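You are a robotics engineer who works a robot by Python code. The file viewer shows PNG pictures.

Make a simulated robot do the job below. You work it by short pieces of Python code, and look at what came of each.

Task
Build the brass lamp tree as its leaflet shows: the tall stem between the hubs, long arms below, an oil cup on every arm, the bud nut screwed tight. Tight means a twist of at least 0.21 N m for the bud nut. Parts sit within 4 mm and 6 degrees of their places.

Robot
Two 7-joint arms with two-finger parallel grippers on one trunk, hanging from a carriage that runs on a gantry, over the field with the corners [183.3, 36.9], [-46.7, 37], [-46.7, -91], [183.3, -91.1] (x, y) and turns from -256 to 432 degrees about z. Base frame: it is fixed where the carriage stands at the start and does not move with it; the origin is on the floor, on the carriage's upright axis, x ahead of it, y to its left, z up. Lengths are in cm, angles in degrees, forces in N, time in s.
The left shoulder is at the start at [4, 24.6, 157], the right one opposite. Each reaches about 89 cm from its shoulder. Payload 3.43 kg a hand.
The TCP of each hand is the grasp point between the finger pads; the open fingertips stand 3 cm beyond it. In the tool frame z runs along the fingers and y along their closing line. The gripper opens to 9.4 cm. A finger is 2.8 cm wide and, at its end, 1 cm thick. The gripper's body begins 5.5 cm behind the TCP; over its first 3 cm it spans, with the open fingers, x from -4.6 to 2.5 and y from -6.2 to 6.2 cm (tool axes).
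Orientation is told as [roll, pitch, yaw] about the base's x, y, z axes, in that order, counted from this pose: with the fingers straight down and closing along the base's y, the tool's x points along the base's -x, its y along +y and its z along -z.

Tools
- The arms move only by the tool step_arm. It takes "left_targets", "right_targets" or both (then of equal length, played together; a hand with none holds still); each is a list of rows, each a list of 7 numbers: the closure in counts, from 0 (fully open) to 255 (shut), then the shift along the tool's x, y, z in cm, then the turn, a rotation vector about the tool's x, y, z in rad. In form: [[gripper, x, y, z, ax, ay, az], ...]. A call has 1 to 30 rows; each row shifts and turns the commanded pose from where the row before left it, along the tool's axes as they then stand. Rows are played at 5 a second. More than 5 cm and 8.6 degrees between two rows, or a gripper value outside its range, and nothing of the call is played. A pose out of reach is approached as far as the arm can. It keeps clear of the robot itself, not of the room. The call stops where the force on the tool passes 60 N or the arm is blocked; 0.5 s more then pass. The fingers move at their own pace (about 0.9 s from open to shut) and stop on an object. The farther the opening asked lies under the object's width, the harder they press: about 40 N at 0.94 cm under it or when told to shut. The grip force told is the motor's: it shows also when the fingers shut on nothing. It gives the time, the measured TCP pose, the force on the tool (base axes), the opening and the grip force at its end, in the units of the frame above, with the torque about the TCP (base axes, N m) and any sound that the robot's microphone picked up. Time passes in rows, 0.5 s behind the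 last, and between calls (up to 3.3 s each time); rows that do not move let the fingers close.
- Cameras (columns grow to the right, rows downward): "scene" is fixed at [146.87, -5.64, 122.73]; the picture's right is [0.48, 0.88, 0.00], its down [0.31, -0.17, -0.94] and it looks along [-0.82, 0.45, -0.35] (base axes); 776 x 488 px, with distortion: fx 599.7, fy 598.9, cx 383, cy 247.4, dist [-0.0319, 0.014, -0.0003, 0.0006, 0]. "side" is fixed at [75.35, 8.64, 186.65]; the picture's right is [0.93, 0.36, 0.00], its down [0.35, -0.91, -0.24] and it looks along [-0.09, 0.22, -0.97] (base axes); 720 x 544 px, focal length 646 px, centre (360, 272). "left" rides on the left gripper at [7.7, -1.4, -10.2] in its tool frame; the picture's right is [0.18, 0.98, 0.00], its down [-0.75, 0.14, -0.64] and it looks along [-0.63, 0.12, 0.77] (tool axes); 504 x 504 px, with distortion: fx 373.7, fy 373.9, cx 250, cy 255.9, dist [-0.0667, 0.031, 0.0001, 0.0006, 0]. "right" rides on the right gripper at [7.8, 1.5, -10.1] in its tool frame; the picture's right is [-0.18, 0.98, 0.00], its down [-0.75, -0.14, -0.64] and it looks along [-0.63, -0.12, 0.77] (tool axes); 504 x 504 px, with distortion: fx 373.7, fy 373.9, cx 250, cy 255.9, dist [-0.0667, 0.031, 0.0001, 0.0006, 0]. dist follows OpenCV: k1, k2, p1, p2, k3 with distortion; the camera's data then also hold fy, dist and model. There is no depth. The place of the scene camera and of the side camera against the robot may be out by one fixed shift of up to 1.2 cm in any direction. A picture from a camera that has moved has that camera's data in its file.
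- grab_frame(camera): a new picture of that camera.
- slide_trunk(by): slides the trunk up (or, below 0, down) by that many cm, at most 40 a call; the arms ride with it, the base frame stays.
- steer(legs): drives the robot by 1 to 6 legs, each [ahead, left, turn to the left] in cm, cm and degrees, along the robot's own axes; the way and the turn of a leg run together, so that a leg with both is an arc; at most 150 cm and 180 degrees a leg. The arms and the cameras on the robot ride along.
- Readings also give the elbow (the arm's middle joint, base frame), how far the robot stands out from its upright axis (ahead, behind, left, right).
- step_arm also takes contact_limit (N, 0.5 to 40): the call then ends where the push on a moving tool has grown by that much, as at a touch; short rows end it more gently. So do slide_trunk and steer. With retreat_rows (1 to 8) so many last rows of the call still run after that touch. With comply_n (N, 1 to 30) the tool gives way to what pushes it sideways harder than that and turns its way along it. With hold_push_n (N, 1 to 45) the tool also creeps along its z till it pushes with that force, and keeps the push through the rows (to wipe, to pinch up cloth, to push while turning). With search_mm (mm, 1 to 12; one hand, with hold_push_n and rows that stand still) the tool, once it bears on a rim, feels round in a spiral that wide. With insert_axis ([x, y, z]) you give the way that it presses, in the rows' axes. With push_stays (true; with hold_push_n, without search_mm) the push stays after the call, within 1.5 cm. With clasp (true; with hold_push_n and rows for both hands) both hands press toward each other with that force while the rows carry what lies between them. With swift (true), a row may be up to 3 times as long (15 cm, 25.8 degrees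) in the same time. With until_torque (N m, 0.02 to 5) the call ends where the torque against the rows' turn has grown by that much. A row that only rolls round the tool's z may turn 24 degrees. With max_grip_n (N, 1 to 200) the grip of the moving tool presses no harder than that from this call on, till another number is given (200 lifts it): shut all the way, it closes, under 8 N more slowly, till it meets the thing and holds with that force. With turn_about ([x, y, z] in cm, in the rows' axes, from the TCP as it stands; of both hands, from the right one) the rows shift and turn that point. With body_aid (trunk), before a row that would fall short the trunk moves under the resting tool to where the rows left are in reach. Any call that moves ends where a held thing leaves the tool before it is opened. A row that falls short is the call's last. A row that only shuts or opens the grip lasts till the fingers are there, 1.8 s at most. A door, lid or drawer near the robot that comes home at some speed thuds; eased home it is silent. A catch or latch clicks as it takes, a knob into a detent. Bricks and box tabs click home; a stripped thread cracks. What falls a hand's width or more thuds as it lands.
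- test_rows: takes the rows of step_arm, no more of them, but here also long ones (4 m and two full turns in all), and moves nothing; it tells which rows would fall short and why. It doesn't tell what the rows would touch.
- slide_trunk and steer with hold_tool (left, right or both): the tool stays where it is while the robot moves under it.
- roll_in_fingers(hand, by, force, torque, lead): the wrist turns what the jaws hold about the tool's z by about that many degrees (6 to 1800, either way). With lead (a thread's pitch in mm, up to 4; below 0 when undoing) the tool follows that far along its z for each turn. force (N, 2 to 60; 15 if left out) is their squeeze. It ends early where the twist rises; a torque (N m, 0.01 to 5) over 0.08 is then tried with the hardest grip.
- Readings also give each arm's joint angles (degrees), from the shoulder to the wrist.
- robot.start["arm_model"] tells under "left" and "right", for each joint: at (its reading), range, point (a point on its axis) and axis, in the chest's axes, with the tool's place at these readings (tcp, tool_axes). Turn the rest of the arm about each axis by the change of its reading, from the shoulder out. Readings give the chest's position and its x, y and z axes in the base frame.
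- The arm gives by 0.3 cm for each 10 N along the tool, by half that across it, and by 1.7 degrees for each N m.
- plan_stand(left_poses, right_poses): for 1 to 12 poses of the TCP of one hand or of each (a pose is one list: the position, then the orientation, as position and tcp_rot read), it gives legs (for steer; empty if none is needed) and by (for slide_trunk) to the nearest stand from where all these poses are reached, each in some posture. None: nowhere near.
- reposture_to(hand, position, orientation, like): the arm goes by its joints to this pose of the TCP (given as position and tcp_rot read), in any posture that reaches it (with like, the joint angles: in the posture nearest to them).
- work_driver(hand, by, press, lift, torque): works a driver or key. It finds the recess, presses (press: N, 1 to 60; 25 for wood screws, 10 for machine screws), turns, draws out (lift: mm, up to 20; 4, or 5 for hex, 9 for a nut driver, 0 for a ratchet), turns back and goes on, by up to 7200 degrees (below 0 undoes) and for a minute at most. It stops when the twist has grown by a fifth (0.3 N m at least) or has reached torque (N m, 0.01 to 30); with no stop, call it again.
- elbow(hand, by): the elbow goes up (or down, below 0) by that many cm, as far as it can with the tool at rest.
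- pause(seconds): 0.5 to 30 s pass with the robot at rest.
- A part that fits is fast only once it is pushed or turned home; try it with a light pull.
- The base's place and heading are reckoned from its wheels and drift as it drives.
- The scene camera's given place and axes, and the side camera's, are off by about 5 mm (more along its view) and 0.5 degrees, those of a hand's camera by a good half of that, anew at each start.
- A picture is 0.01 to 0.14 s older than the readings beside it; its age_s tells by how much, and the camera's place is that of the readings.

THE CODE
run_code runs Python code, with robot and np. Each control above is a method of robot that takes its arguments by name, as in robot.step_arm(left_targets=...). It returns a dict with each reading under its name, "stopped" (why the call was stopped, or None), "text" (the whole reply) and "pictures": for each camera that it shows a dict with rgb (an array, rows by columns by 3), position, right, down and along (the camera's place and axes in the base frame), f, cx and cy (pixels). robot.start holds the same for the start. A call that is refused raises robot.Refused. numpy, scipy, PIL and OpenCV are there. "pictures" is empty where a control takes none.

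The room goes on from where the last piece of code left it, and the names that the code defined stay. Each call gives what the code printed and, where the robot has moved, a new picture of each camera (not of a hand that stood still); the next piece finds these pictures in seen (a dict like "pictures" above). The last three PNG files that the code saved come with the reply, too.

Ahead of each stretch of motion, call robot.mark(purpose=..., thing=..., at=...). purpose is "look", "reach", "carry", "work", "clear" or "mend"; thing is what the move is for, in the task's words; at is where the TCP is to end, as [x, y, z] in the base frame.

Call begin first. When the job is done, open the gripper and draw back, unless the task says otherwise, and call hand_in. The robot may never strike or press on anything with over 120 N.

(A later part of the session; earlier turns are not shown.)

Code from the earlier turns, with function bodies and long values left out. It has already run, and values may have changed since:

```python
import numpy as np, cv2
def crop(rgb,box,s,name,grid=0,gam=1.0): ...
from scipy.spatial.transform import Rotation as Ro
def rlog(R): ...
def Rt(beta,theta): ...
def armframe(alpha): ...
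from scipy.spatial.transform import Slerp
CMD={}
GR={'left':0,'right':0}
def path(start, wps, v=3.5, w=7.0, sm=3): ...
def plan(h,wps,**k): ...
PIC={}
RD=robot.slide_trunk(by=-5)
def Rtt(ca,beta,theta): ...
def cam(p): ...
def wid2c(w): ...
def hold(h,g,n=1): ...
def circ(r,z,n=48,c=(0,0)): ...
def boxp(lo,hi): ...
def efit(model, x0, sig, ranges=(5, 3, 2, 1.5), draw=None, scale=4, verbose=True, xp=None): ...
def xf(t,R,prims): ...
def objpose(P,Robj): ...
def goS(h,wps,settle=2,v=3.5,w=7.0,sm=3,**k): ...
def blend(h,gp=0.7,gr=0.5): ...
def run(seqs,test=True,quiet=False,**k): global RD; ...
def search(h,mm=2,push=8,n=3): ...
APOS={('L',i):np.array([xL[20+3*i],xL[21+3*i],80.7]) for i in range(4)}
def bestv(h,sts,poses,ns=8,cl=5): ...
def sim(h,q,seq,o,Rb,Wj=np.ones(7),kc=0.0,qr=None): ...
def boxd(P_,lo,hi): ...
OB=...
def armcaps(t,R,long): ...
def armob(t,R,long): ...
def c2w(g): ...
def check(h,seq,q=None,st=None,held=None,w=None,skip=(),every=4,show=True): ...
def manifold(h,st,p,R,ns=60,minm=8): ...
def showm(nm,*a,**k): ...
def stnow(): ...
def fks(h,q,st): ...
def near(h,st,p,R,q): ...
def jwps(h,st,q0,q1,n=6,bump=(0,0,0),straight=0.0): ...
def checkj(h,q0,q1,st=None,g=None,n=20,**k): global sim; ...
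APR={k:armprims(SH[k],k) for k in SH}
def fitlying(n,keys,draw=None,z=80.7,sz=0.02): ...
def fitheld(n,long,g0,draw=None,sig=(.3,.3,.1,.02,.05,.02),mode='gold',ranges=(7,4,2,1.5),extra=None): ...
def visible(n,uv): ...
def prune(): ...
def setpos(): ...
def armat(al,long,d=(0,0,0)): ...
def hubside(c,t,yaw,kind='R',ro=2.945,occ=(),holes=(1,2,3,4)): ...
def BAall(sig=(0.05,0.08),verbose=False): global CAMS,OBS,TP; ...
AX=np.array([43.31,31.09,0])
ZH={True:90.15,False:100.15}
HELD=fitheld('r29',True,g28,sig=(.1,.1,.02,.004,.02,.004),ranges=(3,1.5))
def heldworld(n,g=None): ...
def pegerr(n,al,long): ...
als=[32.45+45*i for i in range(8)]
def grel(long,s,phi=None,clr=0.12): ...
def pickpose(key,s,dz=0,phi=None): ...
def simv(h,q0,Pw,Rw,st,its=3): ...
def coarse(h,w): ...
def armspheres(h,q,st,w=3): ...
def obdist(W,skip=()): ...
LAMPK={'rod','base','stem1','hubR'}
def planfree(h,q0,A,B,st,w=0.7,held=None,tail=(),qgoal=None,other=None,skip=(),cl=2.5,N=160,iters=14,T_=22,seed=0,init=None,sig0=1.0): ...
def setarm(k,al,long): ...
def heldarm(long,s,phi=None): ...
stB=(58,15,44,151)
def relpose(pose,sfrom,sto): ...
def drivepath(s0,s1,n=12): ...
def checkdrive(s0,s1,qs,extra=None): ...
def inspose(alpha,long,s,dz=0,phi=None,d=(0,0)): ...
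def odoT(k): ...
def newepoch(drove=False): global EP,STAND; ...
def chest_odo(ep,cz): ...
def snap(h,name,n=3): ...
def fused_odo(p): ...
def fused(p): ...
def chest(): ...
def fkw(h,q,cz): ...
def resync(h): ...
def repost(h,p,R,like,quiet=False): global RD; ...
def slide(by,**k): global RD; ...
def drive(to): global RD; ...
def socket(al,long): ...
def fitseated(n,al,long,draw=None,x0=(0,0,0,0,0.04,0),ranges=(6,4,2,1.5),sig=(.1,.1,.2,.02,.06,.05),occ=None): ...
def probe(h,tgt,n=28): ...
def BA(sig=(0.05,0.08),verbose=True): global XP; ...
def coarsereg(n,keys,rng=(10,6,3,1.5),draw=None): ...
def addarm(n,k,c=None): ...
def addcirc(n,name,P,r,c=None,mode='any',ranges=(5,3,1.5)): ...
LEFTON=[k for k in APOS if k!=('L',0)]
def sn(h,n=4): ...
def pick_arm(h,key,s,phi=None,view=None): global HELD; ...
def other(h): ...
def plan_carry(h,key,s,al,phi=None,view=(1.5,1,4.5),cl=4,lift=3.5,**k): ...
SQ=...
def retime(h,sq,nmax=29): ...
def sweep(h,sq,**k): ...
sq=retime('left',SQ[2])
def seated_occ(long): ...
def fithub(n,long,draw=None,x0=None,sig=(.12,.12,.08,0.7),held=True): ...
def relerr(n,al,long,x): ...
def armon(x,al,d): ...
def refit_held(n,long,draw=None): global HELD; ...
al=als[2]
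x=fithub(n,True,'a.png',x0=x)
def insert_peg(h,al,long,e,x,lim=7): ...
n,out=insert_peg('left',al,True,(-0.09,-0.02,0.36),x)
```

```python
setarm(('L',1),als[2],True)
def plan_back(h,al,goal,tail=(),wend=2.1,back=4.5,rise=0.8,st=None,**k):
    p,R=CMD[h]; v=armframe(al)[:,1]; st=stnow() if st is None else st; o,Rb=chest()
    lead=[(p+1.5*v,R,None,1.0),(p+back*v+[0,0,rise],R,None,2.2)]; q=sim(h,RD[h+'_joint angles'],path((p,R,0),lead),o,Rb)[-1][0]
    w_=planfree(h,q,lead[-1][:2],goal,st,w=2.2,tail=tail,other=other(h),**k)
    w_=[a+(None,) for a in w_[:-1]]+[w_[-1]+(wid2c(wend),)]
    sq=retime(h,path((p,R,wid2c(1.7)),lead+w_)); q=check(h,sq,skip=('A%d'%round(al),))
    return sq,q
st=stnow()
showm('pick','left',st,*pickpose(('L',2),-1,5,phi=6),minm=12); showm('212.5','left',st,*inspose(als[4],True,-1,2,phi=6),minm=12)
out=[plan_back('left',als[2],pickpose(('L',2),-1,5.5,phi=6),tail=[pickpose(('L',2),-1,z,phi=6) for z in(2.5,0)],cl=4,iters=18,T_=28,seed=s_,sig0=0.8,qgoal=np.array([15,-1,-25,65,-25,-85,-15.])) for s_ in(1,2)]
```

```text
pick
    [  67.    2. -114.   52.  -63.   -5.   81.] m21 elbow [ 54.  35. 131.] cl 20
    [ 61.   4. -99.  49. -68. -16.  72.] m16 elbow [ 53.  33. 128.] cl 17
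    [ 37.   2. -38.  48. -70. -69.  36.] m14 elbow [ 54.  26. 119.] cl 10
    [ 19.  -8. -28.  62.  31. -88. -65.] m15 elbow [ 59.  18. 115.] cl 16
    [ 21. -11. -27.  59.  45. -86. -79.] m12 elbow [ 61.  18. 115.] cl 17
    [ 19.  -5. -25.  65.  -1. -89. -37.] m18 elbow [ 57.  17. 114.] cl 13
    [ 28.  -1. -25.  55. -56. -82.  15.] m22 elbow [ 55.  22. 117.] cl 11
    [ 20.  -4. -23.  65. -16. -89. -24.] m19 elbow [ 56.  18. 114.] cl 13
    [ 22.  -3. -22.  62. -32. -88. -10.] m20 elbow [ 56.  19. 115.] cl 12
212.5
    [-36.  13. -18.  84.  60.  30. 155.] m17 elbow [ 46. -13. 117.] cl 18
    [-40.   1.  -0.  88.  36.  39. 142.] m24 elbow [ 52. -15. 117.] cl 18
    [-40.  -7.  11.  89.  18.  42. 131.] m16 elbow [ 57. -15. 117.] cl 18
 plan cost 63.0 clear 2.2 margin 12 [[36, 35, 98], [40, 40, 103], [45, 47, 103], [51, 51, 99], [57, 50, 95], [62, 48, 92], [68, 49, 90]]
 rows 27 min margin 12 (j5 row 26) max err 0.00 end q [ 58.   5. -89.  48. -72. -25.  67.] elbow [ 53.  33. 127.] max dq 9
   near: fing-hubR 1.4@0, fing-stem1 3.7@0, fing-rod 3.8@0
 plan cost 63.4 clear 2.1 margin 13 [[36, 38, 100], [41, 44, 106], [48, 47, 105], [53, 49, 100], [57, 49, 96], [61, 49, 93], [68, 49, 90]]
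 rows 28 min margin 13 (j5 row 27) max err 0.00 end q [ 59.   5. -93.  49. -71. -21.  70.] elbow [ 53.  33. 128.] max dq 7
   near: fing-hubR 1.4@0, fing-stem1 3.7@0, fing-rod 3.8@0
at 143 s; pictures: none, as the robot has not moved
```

```python
def rehearse(h,key,s,al,q,phi=None,st=None,view=(1.5,1,4.5),oth=None,**k):
    L=key[0]=='L'; st=stnow() if st is None else st; pre,pk,up=[pickpose(key,s,z,phi) for z in(5.5,0,3.5)]; sk=('%s%d'%key,); hd=heldarm(L,s,phi)
    q=check(h,path((*pre,wid2c(2.1)),[pk,up],v=1.5),q,st,skip=sk)
    vw=inspose(al,L,s,view[2],phi,view[:2]); tail=[inspose(al,L,s,z,phi) for z in(2.2,0)]
    w_=planfree(h,q,up,vw,st,held=hd,tail=tail,other=other(h) if oth is None else oth,skip=sk,**k)
    return check(h,path((*up,255),w_+tail),q,st,held=hd,w=0.7,skip=sk)
for s_ in(1,2): rehearse('left',('L',2),-1,als[4],out[0][1],phi=6,cl=4,iters=18,T_=28,seed=s_,qgoal=np.array([-40,3,-3,88,40,38,144.]))
```

```text
rows 8 min margin 13 (j5 row 0) max err 0.00 end q [ 56.   3. -90.  43. -69. -24.  64.] elbow [ 54.  32. 126.] max dq 4
   near: fing-tray 1.4@4, fing-table 1.7@4, fing-L3 2.7@4
 plan cost 59.5 clear 2.0 margin 16 [[74, 42, 92], [79, 35, 96], [81, 31, 98], [79, 26, 99], [72, 21, 102], [59, 19, 101], [43, 22, 97]]
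 rows 35 min margin 15 (j5 row 0) max err 0.00 end q [-37.   3.  -3.  81.  42.  40. 146.] elbow [ 52. -14. 116.] max dq 10
   near: held-hubR -1.4@34, held-stem1 0.6@34, held-rod 1.0@34, cam-A302 1.4@34, held-A302 1.6@32, fing-hubR 1.8@34, held-A122 1.9@34, body-A302 2.2@30, fing-A302 3.2@29
 rows 8 min margin 13 (j5 row 0) max err 0.00 end q [ 56.   3. -90.  43. -69. -24.  64.] elbow [ 54.  32. 126.] max dq 4
   near: fing-tray 1.4@4, fing-table 1.7@4, fing-L3 2.7@4
 plan cost 60.6 clear 1.9 margin 16 [[71, 45, 94], [75, 43, 102], [79, 42, 107], [80, 37, 109], [75, 28, 107], [61, 22, 102], [43, 23, 97]]
 rows 36 min margin 15 (j5 row 0) max err 0.00 end q [-37.   3.  -3.  81.  42.  40. 146.] elbow [ 52. -14. 116.] max dq 10
   near: held-hubR -1.4@35, held-stem1 0.6@35, held-rod 1.0@35, cam-A302 1.4@35, body-A302 1.6@31, held-A302 1.6@33, fing-hubR 1.8@35, held-A122 1.9@35, fing-A302 2.8@29
at 143 s; pictures: none, as the robot has not moved
```

```python
def release_and(h,sq,thing,nxt,at_):
    robot.mark(purpose='clear',thing=thing,at=sq[3][0].tolist())
    run({h:hold(h,wid2c(1.7),1)},quiet=True)
    robot.mark(purpose='reach',thing=nxt,at=np.array(at_).tolist())
    return sweep(h,sq)
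release_and('left',out[0][0],'long arm','long arm',pickpose(('L',2),-1,phi=6)[0])
n=sn('left'); LEFTON=[k for k in LEFTON if k!=('L',1)]
for k in LEFTON: addarm(n,k)
BAall(verbose=True)
pick_arm('left',('L',2),-1,phi=6,view=n)
```

```text
t 149.8 chest z 145.17
  left [69.72 48.83 89.07] err [-0.06 -0.05 -0.01] [ 0.02 -0.08  0.03] F [0.31, 0.21, -0.1] T [-0.04, -0.01, -0.02] w 2.49 0.1 
    q [57.0, 5.6, -87.3, 48.5, -72.2, -25.8, 66.9] elb [52.59, 32.58, 126.93]
cost 78/737 heR [-0.52 -0.04 -0.09] [ 0.01  0.15 -0.19] heL [ 0.07  0.04 -0.17] [-0.22 -0.15  0.13] sd [0.04 0.03 0.06] [0.1  0.1  0.09] fing [1.38 2.95] odo [0.06 0.02 0.  ] [0.04 0.04 0.07]
   l4 13 rms 0.16 [-0.03 -0.01  0.01] [ 0.02  0.04 -0.05]
   l3 9 rms 0.20 [ 0.01 -0.02  0.04] [ 0.02 -0.04  0.03]
   r34 6 rms 0.13 [ 0.04  0.03 -0.02] [ 0.02 -0.05  0.02]
   l5 9 rms 0.19 [ 0.07 -0.02 -0.08] [-0.02 -0.   -0.  ]
   l106 7 rms 0.13 [-0.04  0.03  0.03] [0.03 0.02 0.02]
fit n 320 rms 0.29 x [65.165, 49.345, 0.149, 80.916] sd [0.004, 0.006, 0.078, 0.015]
t 153.2 chest z 145.17
  left [69.93 48.77 83.54] err [ 0.1  -0.08 -0.04] [-0.15 -0.04 -0.  ] F [0.11, -0.02, 0.37] T [-0.01, 0.01, 0.0] w 2.18 0.0 
    q [53.4, -2.4, -90.3, 30.1, -63.2, -21.8, 56.3] elb [57.28, 30.92, 125.01]
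t 154.2 chest z 145.17
  left [69.97 48.76 83.55] err [ 0.07 -0.03  0.  ] [-0.06 -0.06  0.01] F [0.11, -0.24, 0.22] T [0.02, -0.03, 0.06] w 0.61 39.3 
    q [53.4, -2.4, -90.3, 30.2, -63.2, -21.8, 56.4] elb [57.28, 30.92, 125.01]
fit n 387 rms 0.36 x [-0.081, 0.021, 0.02, -0.004] sd [0.003, 0.004, 0.011, 0.001]
fit n 345 rms 0.36 x [0.087, -0.137, -0.01, 0.001] sd [0.003, 0.004, 0.007, 0.001]
[3.67 2.72 3.01] [0. 0. 0.]
[3.72 2.79 2.99] [-0.   -0.23 -0.  ]
[3.71 2.62 3.  ] [ 0.   -0.17  0.  ]
at 154 s; pictures: scene, left, side, a.png
```

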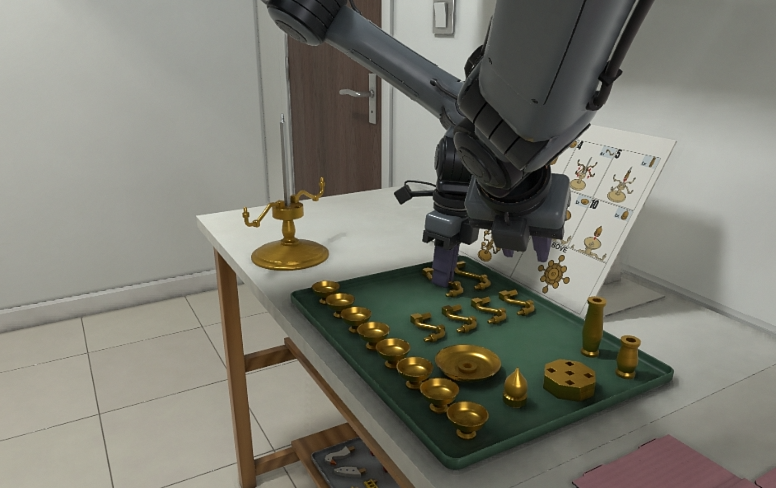

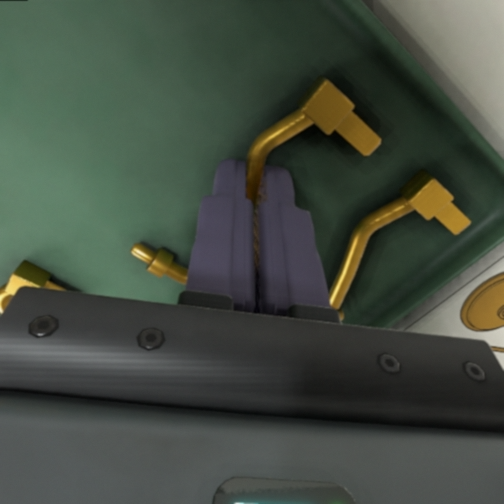

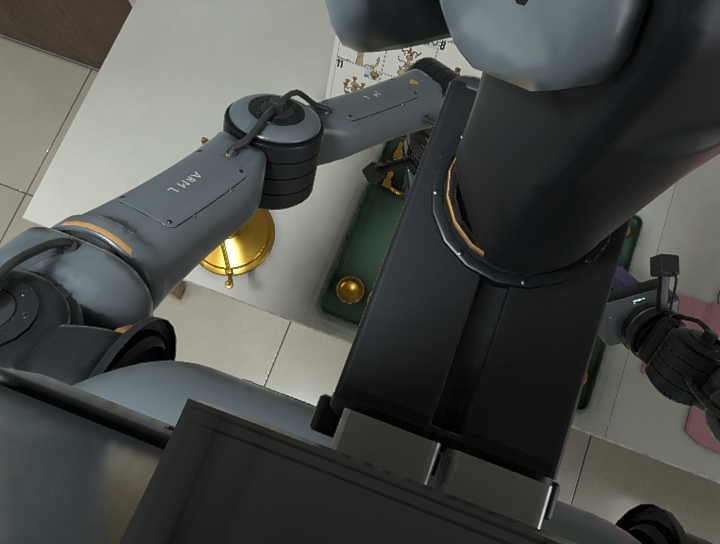

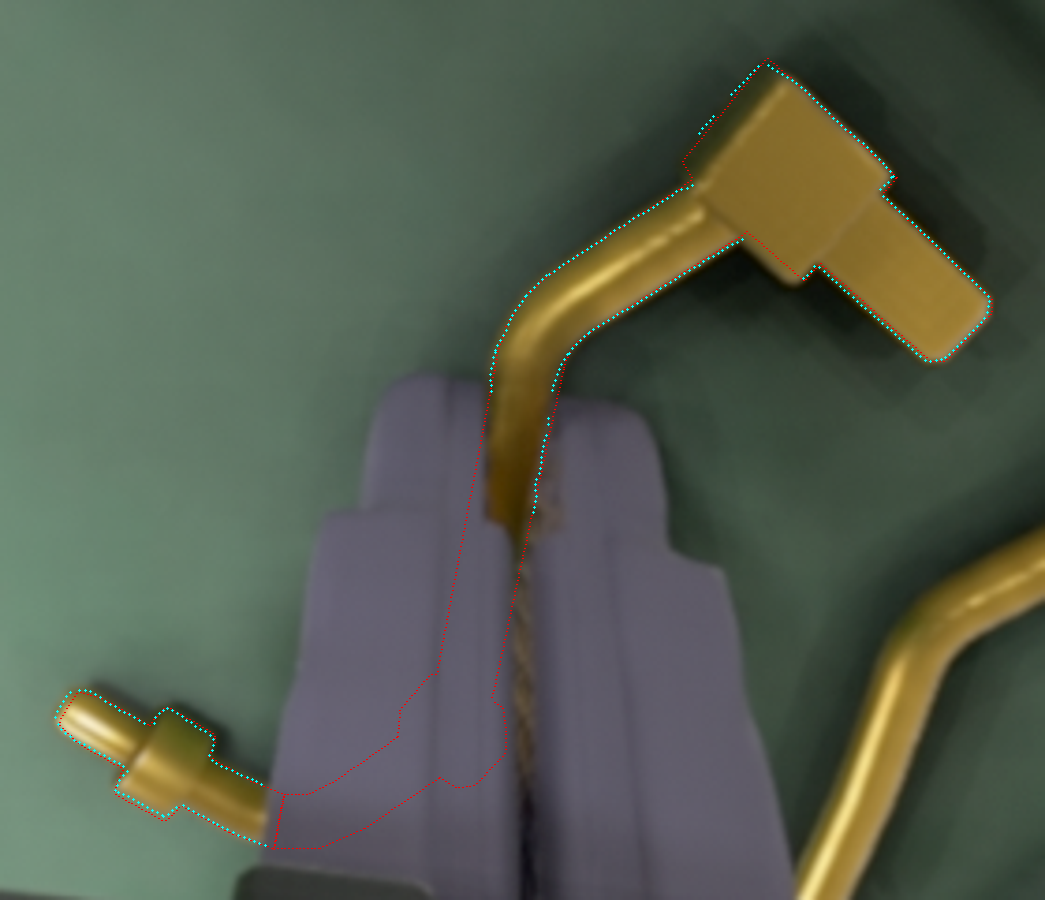

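```python
SQ=[plan_carry('left',('L',2),-1,als[4],phi=6,view=(1.2,0.8,5.5),iters=22,seed=s_,T_=28,sig0=0.8,qgoal=np.array([-40,3,-3,88,40,38,144.])) for s_ in(1,2,3)]
```

```text
plan cost 59.3 clear 1.8 margin 16 [[74, 45, 93], [77, 41, 98], [79, 38, 100], [77, 32, 101], [72, 25, 102], [61, 21, 101], [43, 23, 97]]
 rows 38 min margin 16 (j5 row 3) max err 0.00 end q [-45.   6.  -4.  96.  42.  34. 144.] elbow [ 50. -18. 119.] max dq 10
   near: held-tray 0.3@0, fing-tray 0.5@0, held-table 0.6@0, fing-table 0.8@0, body-A302 1.8@33, held-L3 1.8@0, held-rod 1.9@34, held-A302 2.6@33, fing-A302 3.0@31
 rows 8 min margin 21 (j1 row 0) max err 0.00 end q [-36.   3.  -3.  81.  42.  40. 147.] elbow [ 52. -14. 116.] max dq 3
   near: held-hubR -1.3@6, held-stem1 0.7@7, held-rod 1.1@5, cam-A302 1.4@7, fing-hubR 1.9@7, held-A122 1.9@5, held-A302 2.0@5, body-A302 2.5@4, wrist-A302 3.9@5
every row is in reach
 plan cost 58.3 clear 2.2 margin 15 [[73, 47, 92], [77, 44, 98], [78, 38, 103], [75, 31, 105], [66, 25, 105], [54, 22, 102], [41, 23, 97]]
 rows 37 min margin 15 (j1 row 29) max err 0.00 end q [-45.   6.  -4.  96.  42.  34. 144.] elbow [ 50. -18. 119.] max dq 8
   near: held-tray 0.3@0, fing-tray 0.5@0, held-table 0.6@0, fing-table 0.8@0, held-L3 1.8@0, body-A302 1.9@31, held-rod 2.0@33, held-A302 2.9@32, held-hubR 3.4@34
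 rows 8 min margin 21 (j1 row 0) max err 0.00 end q [-36.   3.  -3.  81.  42.  40. 147.] elbow [ 52. -14. 116.] max dq 3
   near: held-hubR -1.3@6, held-stem1 0.7@7, held-rod 1.1@5, cam-A302 1.4@7, fing-hubR 1.9@7, held-A122 1.9@5, held-A302 2.0@5, body-A302 2.5@4, wrist-A302 3.9@5
every row is in reach
 plan cost 58.6 clear 2.1 margin 16 [[77, 46, 90], [82, 44, 94], [82, 43, 96], [77, 37, 98], [70, 28, 100], [58, 22, 100], [43, 23, 97]]
 rows 37 min margin 16 (j5 row 3) max err 0.00 end q [-45.   4.  -2.  96.  40.  35. 143.] elbow [ 51. -18. 119.] max dq 7
   near: held-tray 0.3@0, fing-tray 0.5@0, held-table 0.6@0, fing-table 0.8@0, held-L3 1.8@0, body-A302 1.8@31, held-rod 1.9@33, held-A302 2.6@32, fing-A302 2.6@29
 rows 8 min margin 21 (j1 row 0) max err 0.00 end q [-37.   2.  -1.  81.  40.  41. 145.] elbow [ 52. -14. 116.] max dq 3
   near: held-hubR -1.3@6, held-stem1 0.7@7, held-rod 1.1@5, cam-A302 1.4@7, fing-hubR 1.9@7, held-A122 1.9@5, held-A302 2.0@5, body-A302 2.5@4, wrist-A302 3.9@5
every row is in reach
at 154 s; pictures: scene, side
```

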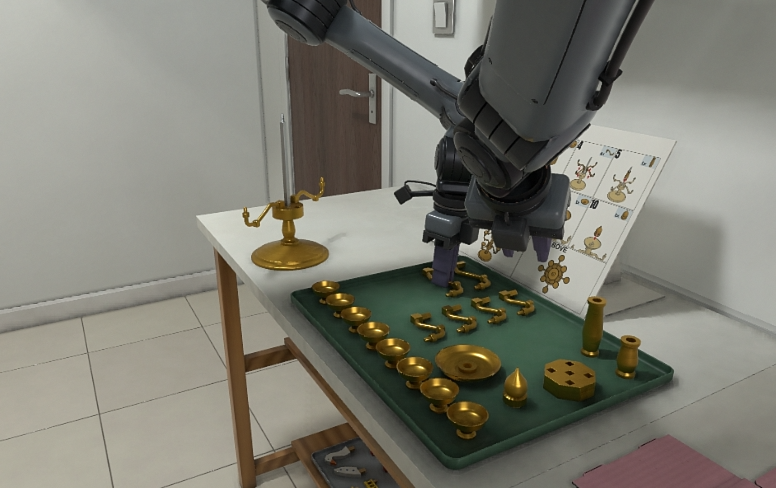

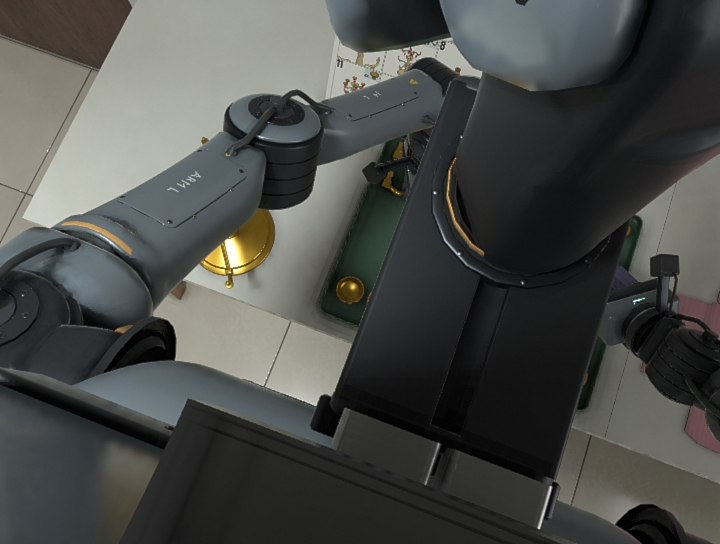

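```python
print(LEFTON)
robot.mark(purpose='carry',thing='long arm',at=armat(als[4],True)[0].tolist())
r=sweep('left',SQ[1])
print(RD.keys() if hasattr(RD,'keys') else RD)
n=sn('left'); al=als[4]
print(n)
```

```text
[('L', 2), ('L', 3), ('S', 0), ('S', 1), ('S', 2), ('S', 3)]
t 160.3 chest z 145.25
  left [38.17 23.97 96.2 ] err [-0.08  0.13  0.1 ] [0.21 0.21 0.09] F [0.3, -0.2, -0.9] T [0.01, 0.01, -0.03] w 0.61 39.7 
    q [-44.4, 7.7, -6.2, 95.0, 45.7, 33.2, 145.8] elb [48.63, -17.42, 119.35]
dict_keys(['stopped', 'text', 'time', 'left_position', 'left_tcp_rot', 'left_ft_force', 'left_ft_torque', 'left_grip_width', 'left_finger_force', 'left_joint angles', 'left_elbow', 'right_position', 'right_tcp_rot', 'right_ft_force', 'right_ft_torque', 'right_grip_width', 'right_finger_force', 'right_joint angles', 'right_elbow', "left joints allow a turn about the tool's z of", 'trunk travel left (down, up)', 'robot x, y, heading', 'stands out', 'chest position', 'chest axes', 'pictures'])
l109
at 160 s; pictures: scene, left, side
```

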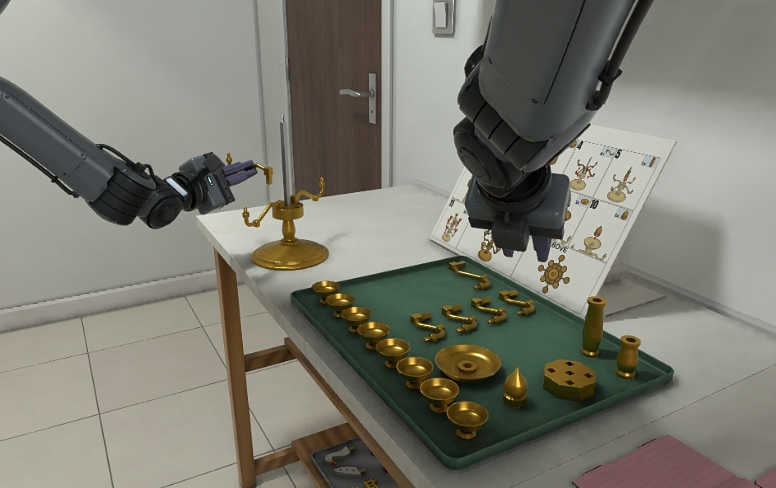

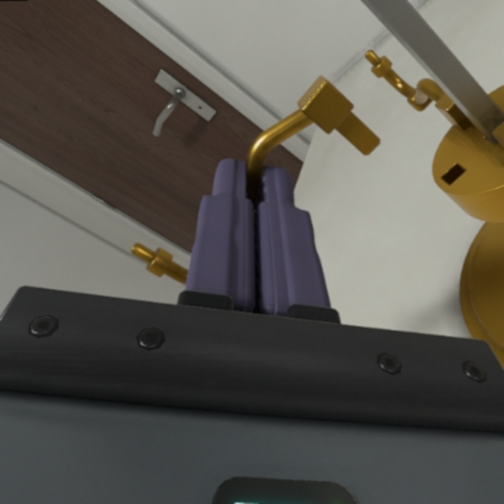

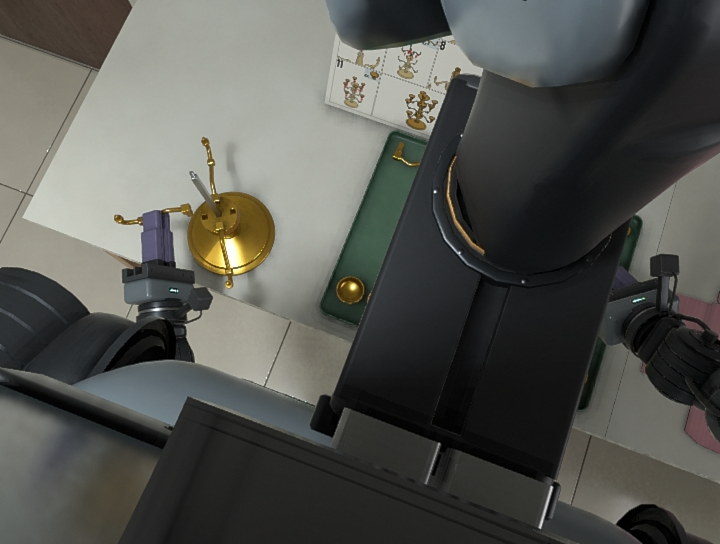

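```python
import inspect
refit_held(n,True); x=fithub(n,True); print(relerr(n,al,True,x))
```

```text
fit n 352 rms 0.38 x [-0.031, -0.018, 0.065, -0.003, -0.002, -0.001] sd [0.005, 0.005, 0.012, 0.004, 0.001, 0.002]
 held moved [-0.04 -0.01  0.06] [-0.15 -0.11 -0.06]
fit n 131 rms 0.29 x [43.339, 31.321, 90.02, 32.167] sd [0.032, 0.053, 0.039, 0.372]
(array([1.39, 0.76, 3.95]), array([-0.44, -0.17,  0.32]))
at 160 s; pictures: none, as the robot has not moved
```

```python
resync('left'); goS('left',[armon(x,al,(0.2,0.1,3.1)),armon(x,al,(0,0,2.15))+(255,0.6)],v=1.5); n=sn('left'); x=fithub(n,True,'a.png',x0=x); e=relerr(n,al,True,x); print(e); e=e[0]
```

```text
t 161.9 chest z 145.25
  left [38.89 25.34 92.57] err [-0.   -0.03 -0.06] [-0.01  0.03 -0.22] F [0.01, 0.3, -0.83] T [-0.05, 0.0, -0.02] w 0.61 40.4 
    q [-38.7, 5.5, -5.7, 86.0, 44.4, 36.4, 146.8] elb [49.71, -14.74, 117.23]
fit n 236 rms 0.25 x [43.282, 31.377, 90.011, 32.571] sd [0.007, 0.011, 0.006, 0.214]
(array([-0.01,  0.1 ,  0.32]), array([-0.01, -0.03, -0.63]))
at 162 s; pictures: scene, left, side, a.png
```

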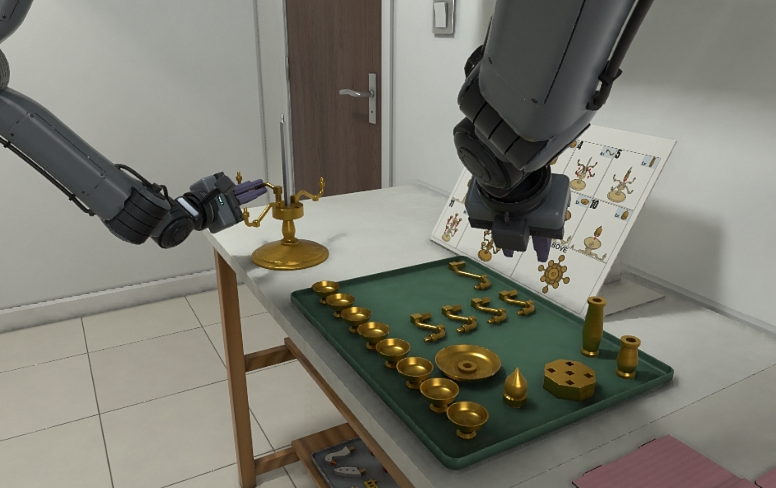

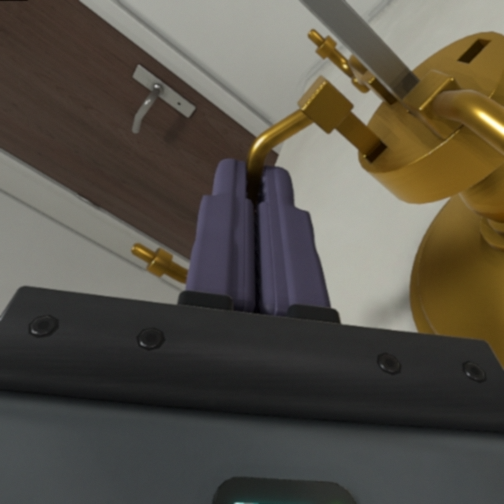

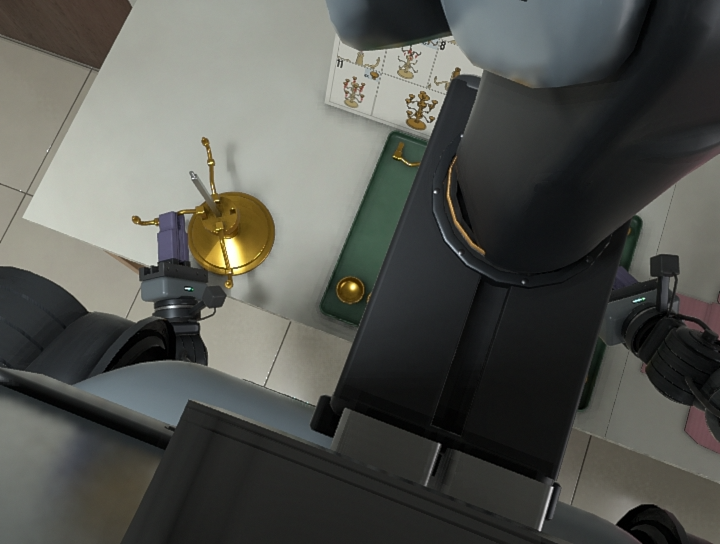

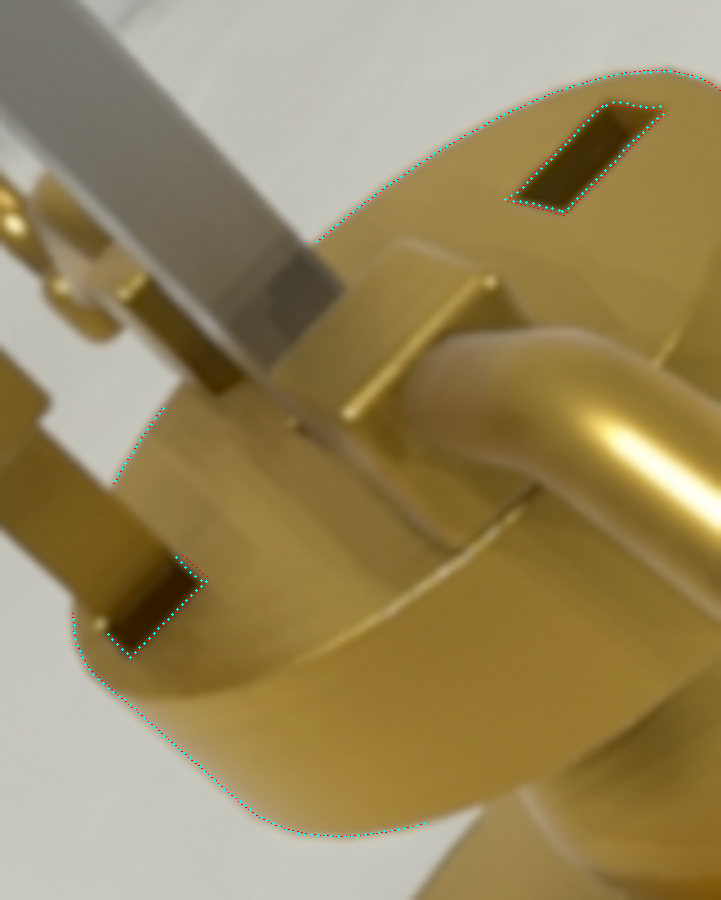

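```python
n,out=insert_peg('left',al,True,e,x); print(RD['stopped'])
```

```text
t 165.4 chest z 145.25 
  ! stopped in row 15 (left hand): the force on the tool changed by as much as was asked; the commanded pose now lies on the row's line, as far along as the tool got
  left [38.86 25.33 90.51] err [0. 0. 0.] [0. 0. 0.] F [-0.4, -1.4, 1.7] T [0.05, -0.03, -0.02] w 0.61 40.5 
    q [-35.6, 3.8, -4.2, 79.6, 43.9, 40.4, 148.8] elb [50.78, -13.53, 116.08]
(array([-0.01,  0.09, -1.67]), array([-0.53,  0.54, -0.8 ]))
stopped in row 15 (left hand): the force on the tool changed by as much as was asked; the commanded pose now lies on the row's line, as far along as the tool got
at 165 s; pictures: scene, left, side
```

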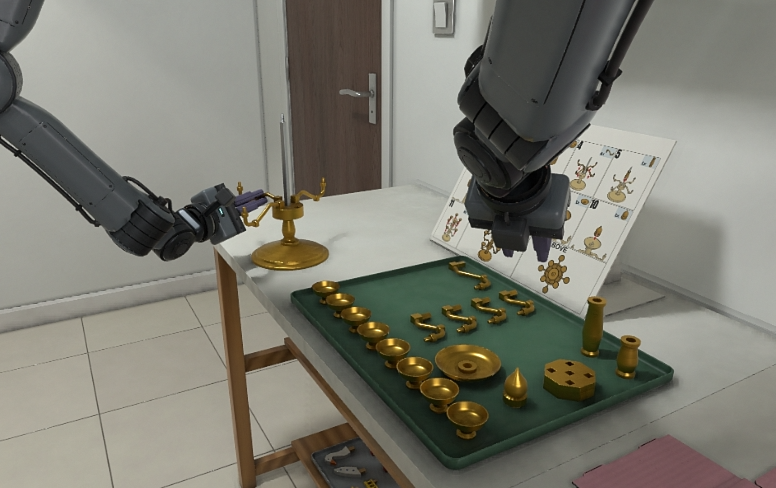

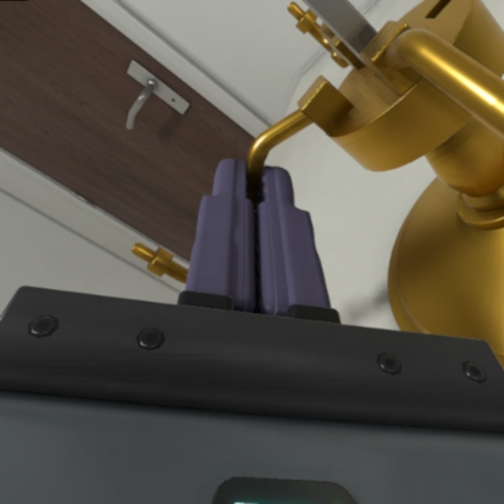

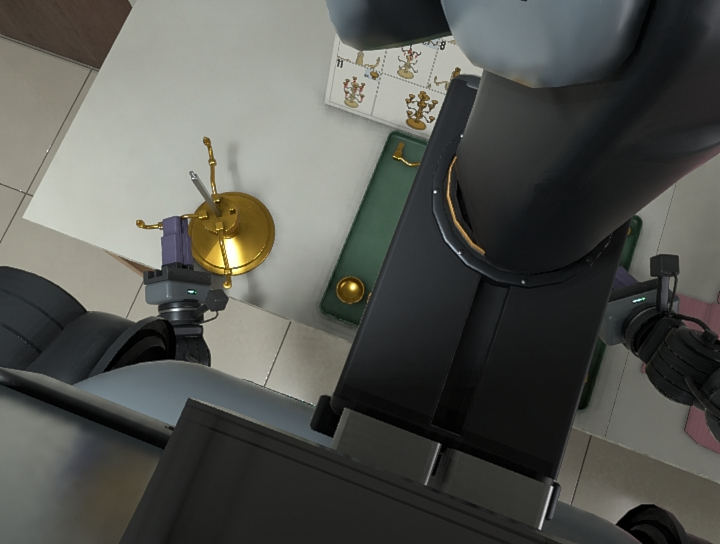

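```python
setarm(('L',2),al,True); LEFTON.remove(('L',2))
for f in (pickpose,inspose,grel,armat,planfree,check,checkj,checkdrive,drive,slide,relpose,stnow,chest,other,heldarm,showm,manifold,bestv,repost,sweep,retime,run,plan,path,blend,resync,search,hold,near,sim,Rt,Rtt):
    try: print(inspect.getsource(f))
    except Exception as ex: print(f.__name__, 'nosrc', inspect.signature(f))
print(OB.keys(), LAMPK, stnow(), stB, APOS)
```

```text
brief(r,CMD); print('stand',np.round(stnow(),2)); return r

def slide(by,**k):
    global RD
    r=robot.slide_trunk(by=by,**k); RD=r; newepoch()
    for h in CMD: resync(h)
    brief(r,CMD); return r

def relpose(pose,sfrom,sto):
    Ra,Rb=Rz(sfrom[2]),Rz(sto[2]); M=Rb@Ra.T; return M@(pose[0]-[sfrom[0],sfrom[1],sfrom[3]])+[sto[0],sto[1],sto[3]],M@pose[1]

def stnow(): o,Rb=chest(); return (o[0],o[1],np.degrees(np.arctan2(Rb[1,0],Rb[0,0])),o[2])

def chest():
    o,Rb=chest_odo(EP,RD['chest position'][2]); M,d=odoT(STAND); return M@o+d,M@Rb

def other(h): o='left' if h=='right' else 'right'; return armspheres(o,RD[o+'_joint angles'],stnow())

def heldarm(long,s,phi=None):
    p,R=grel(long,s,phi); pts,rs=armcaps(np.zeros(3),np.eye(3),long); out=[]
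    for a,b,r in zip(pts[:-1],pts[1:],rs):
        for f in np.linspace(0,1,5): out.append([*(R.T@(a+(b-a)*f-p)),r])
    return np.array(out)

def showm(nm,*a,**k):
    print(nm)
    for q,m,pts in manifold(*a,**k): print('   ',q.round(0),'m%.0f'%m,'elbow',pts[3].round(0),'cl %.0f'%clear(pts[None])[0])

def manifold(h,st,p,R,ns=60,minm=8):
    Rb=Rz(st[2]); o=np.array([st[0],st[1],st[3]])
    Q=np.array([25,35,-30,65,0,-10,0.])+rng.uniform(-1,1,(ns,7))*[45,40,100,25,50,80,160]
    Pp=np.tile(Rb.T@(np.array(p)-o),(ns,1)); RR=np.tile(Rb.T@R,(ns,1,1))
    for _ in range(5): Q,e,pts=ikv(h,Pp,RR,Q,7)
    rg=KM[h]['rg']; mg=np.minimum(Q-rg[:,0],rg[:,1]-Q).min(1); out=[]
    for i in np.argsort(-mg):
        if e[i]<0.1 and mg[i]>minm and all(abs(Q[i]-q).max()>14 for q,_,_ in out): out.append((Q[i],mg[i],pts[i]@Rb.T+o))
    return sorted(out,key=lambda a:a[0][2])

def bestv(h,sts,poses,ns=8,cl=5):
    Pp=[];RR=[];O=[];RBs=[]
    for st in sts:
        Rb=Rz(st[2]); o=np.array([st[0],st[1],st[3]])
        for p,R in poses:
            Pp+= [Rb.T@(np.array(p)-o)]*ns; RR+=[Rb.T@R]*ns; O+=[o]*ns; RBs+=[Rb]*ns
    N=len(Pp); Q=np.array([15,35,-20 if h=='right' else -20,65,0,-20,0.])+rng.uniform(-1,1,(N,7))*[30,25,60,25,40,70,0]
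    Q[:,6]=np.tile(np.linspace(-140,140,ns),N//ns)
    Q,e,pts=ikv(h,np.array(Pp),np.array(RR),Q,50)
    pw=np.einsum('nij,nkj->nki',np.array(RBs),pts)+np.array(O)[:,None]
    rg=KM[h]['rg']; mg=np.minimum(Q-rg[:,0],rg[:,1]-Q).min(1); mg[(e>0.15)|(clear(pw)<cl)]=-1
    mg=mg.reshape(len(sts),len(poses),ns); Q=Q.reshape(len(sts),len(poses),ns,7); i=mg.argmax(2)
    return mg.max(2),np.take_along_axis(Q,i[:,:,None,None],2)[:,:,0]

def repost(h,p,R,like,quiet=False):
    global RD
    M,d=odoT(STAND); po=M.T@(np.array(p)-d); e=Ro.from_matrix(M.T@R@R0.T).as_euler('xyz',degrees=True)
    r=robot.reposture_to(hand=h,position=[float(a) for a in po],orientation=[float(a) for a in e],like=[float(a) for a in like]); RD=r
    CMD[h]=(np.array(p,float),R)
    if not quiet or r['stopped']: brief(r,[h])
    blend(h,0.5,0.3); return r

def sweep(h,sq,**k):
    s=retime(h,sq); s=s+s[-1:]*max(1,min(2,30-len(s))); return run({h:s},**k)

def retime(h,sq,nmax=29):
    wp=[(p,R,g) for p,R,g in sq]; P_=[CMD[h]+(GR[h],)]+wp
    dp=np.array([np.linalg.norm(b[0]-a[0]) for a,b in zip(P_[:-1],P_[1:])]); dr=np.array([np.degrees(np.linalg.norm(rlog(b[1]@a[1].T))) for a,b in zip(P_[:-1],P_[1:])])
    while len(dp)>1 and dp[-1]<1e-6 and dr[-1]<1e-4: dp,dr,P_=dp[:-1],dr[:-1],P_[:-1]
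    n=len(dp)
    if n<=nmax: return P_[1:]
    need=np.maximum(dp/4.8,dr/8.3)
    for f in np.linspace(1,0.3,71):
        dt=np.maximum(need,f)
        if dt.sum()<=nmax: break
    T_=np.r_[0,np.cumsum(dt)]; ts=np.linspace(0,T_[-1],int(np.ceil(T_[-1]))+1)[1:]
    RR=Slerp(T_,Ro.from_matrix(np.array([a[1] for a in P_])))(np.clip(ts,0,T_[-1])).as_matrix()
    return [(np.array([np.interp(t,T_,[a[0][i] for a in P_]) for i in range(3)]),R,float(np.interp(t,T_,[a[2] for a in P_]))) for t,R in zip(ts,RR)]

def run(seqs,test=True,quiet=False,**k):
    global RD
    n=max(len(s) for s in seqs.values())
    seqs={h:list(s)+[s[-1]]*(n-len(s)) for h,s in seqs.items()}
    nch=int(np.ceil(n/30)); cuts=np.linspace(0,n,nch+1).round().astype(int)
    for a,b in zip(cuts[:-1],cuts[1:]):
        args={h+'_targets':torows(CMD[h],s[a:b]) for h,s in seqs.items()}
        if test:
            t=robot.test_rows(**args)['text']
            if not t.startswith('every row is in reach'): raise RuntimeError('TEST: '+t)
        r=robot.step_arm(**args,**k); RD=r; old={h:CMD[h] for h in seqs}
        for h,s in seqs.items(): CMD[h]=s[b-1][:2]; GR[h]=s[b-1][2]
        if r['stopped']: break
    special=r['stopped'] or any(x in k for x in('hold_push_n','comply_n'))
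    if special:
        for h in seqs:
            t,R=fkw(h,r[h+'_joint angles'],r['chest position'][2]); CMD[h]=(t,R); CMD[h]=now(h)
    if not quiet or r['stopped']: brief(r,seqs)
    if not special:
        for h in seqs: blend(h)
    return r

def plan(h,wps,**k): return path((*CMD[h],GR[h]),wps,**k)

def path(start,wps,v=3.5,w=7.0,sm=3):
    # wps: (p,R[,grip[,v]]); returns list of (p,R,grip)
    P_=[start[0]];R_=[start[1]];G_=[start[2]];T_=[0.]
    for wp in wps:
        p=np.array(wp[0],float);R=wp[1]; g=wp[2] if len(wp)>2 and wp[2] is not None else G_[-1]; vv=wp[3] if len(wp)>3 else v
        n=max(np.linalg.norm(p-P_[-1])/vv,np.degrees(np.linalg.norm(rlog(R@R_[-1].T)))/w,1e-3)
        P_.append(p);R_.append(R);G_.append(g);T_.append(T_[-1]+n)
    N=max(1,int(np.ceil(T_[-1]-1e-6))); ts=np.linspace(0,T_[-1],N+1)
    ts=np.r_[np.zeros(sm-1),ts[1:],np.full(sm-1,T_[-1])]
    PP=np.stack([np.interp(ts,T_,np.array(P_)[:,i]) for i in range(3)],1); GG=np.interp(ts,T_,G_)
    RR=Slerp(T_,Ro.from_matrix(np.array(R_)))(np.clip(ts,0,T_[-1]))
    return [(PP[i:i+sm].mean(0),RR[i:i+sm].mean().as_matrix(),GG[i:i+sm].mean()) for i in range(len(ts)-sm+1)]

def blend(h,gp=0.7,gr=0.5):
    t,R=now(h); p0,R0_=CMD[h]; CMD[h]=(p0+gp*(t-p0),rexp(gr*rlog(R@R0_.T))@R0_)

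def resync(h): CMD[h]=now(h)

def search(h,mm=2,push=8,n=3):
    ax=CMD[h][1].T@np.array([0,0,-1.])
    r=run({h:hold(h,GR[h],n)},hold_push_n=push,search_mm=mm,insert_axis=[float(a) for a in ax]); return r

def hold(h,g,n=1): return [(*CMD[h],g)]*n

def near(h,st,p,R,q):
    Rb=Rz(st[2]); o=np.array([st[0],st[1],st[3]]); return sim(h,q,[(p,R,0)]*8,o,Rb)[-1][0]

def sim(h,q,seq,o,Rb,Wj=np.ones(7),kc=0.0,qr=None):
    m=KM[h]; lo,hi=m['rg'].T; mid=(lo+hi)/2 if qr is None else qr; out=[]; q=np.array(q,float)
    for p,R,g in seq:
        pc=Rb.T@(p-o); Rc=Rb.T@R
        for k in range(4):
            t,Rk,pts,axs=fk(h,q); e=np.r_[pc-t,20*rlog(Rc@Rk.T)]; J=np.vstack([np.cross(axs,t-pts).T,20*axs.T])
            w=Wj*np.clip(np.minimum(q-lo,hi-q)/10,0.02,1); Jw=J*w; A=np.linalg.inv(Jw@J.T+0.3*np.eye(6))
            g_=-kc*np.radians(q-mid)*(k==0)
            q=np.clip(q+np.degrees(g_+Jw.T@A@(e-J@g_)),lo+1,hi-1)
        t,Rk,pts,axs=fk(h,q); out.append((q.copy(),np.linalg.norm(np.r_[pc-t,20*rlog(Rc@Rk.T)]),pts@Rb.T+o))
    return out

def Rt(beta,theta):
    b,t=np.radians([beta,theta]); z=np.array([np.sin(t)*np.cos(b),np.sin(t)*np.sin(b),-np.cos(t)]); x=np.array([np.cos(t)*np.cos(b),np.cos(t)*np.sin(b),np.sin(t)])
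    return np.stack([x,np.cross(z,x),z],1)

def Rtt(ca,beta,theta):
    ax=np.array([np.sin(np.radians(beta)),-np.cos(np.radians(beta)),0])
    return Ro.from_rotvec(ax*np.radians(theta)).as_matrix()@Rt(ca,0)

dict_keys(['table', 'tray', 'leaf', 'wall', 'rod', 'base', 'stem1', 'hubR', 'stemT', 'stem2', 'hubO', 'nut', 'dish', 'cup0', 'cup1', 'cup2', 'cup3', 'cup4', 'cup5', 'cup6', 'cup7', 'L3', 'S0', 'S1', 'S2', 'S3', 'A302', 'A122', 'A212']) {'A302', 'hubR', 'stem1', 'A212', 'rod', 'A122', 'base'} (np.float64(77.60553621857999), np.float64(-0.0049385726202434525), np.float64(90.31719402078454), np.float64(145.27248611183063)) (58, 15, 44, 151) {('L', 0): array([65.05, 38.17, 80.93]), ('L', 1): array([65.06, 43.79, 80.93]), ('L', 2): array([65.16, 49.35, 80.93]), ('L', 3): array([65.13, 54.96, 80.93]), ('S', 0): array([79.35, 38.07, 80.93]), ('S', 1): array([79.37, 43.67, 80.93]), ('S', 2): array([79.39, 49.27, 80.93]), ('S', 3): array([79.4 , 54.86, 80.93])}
at 165 s; pictures: none, as the robot has not moved
```

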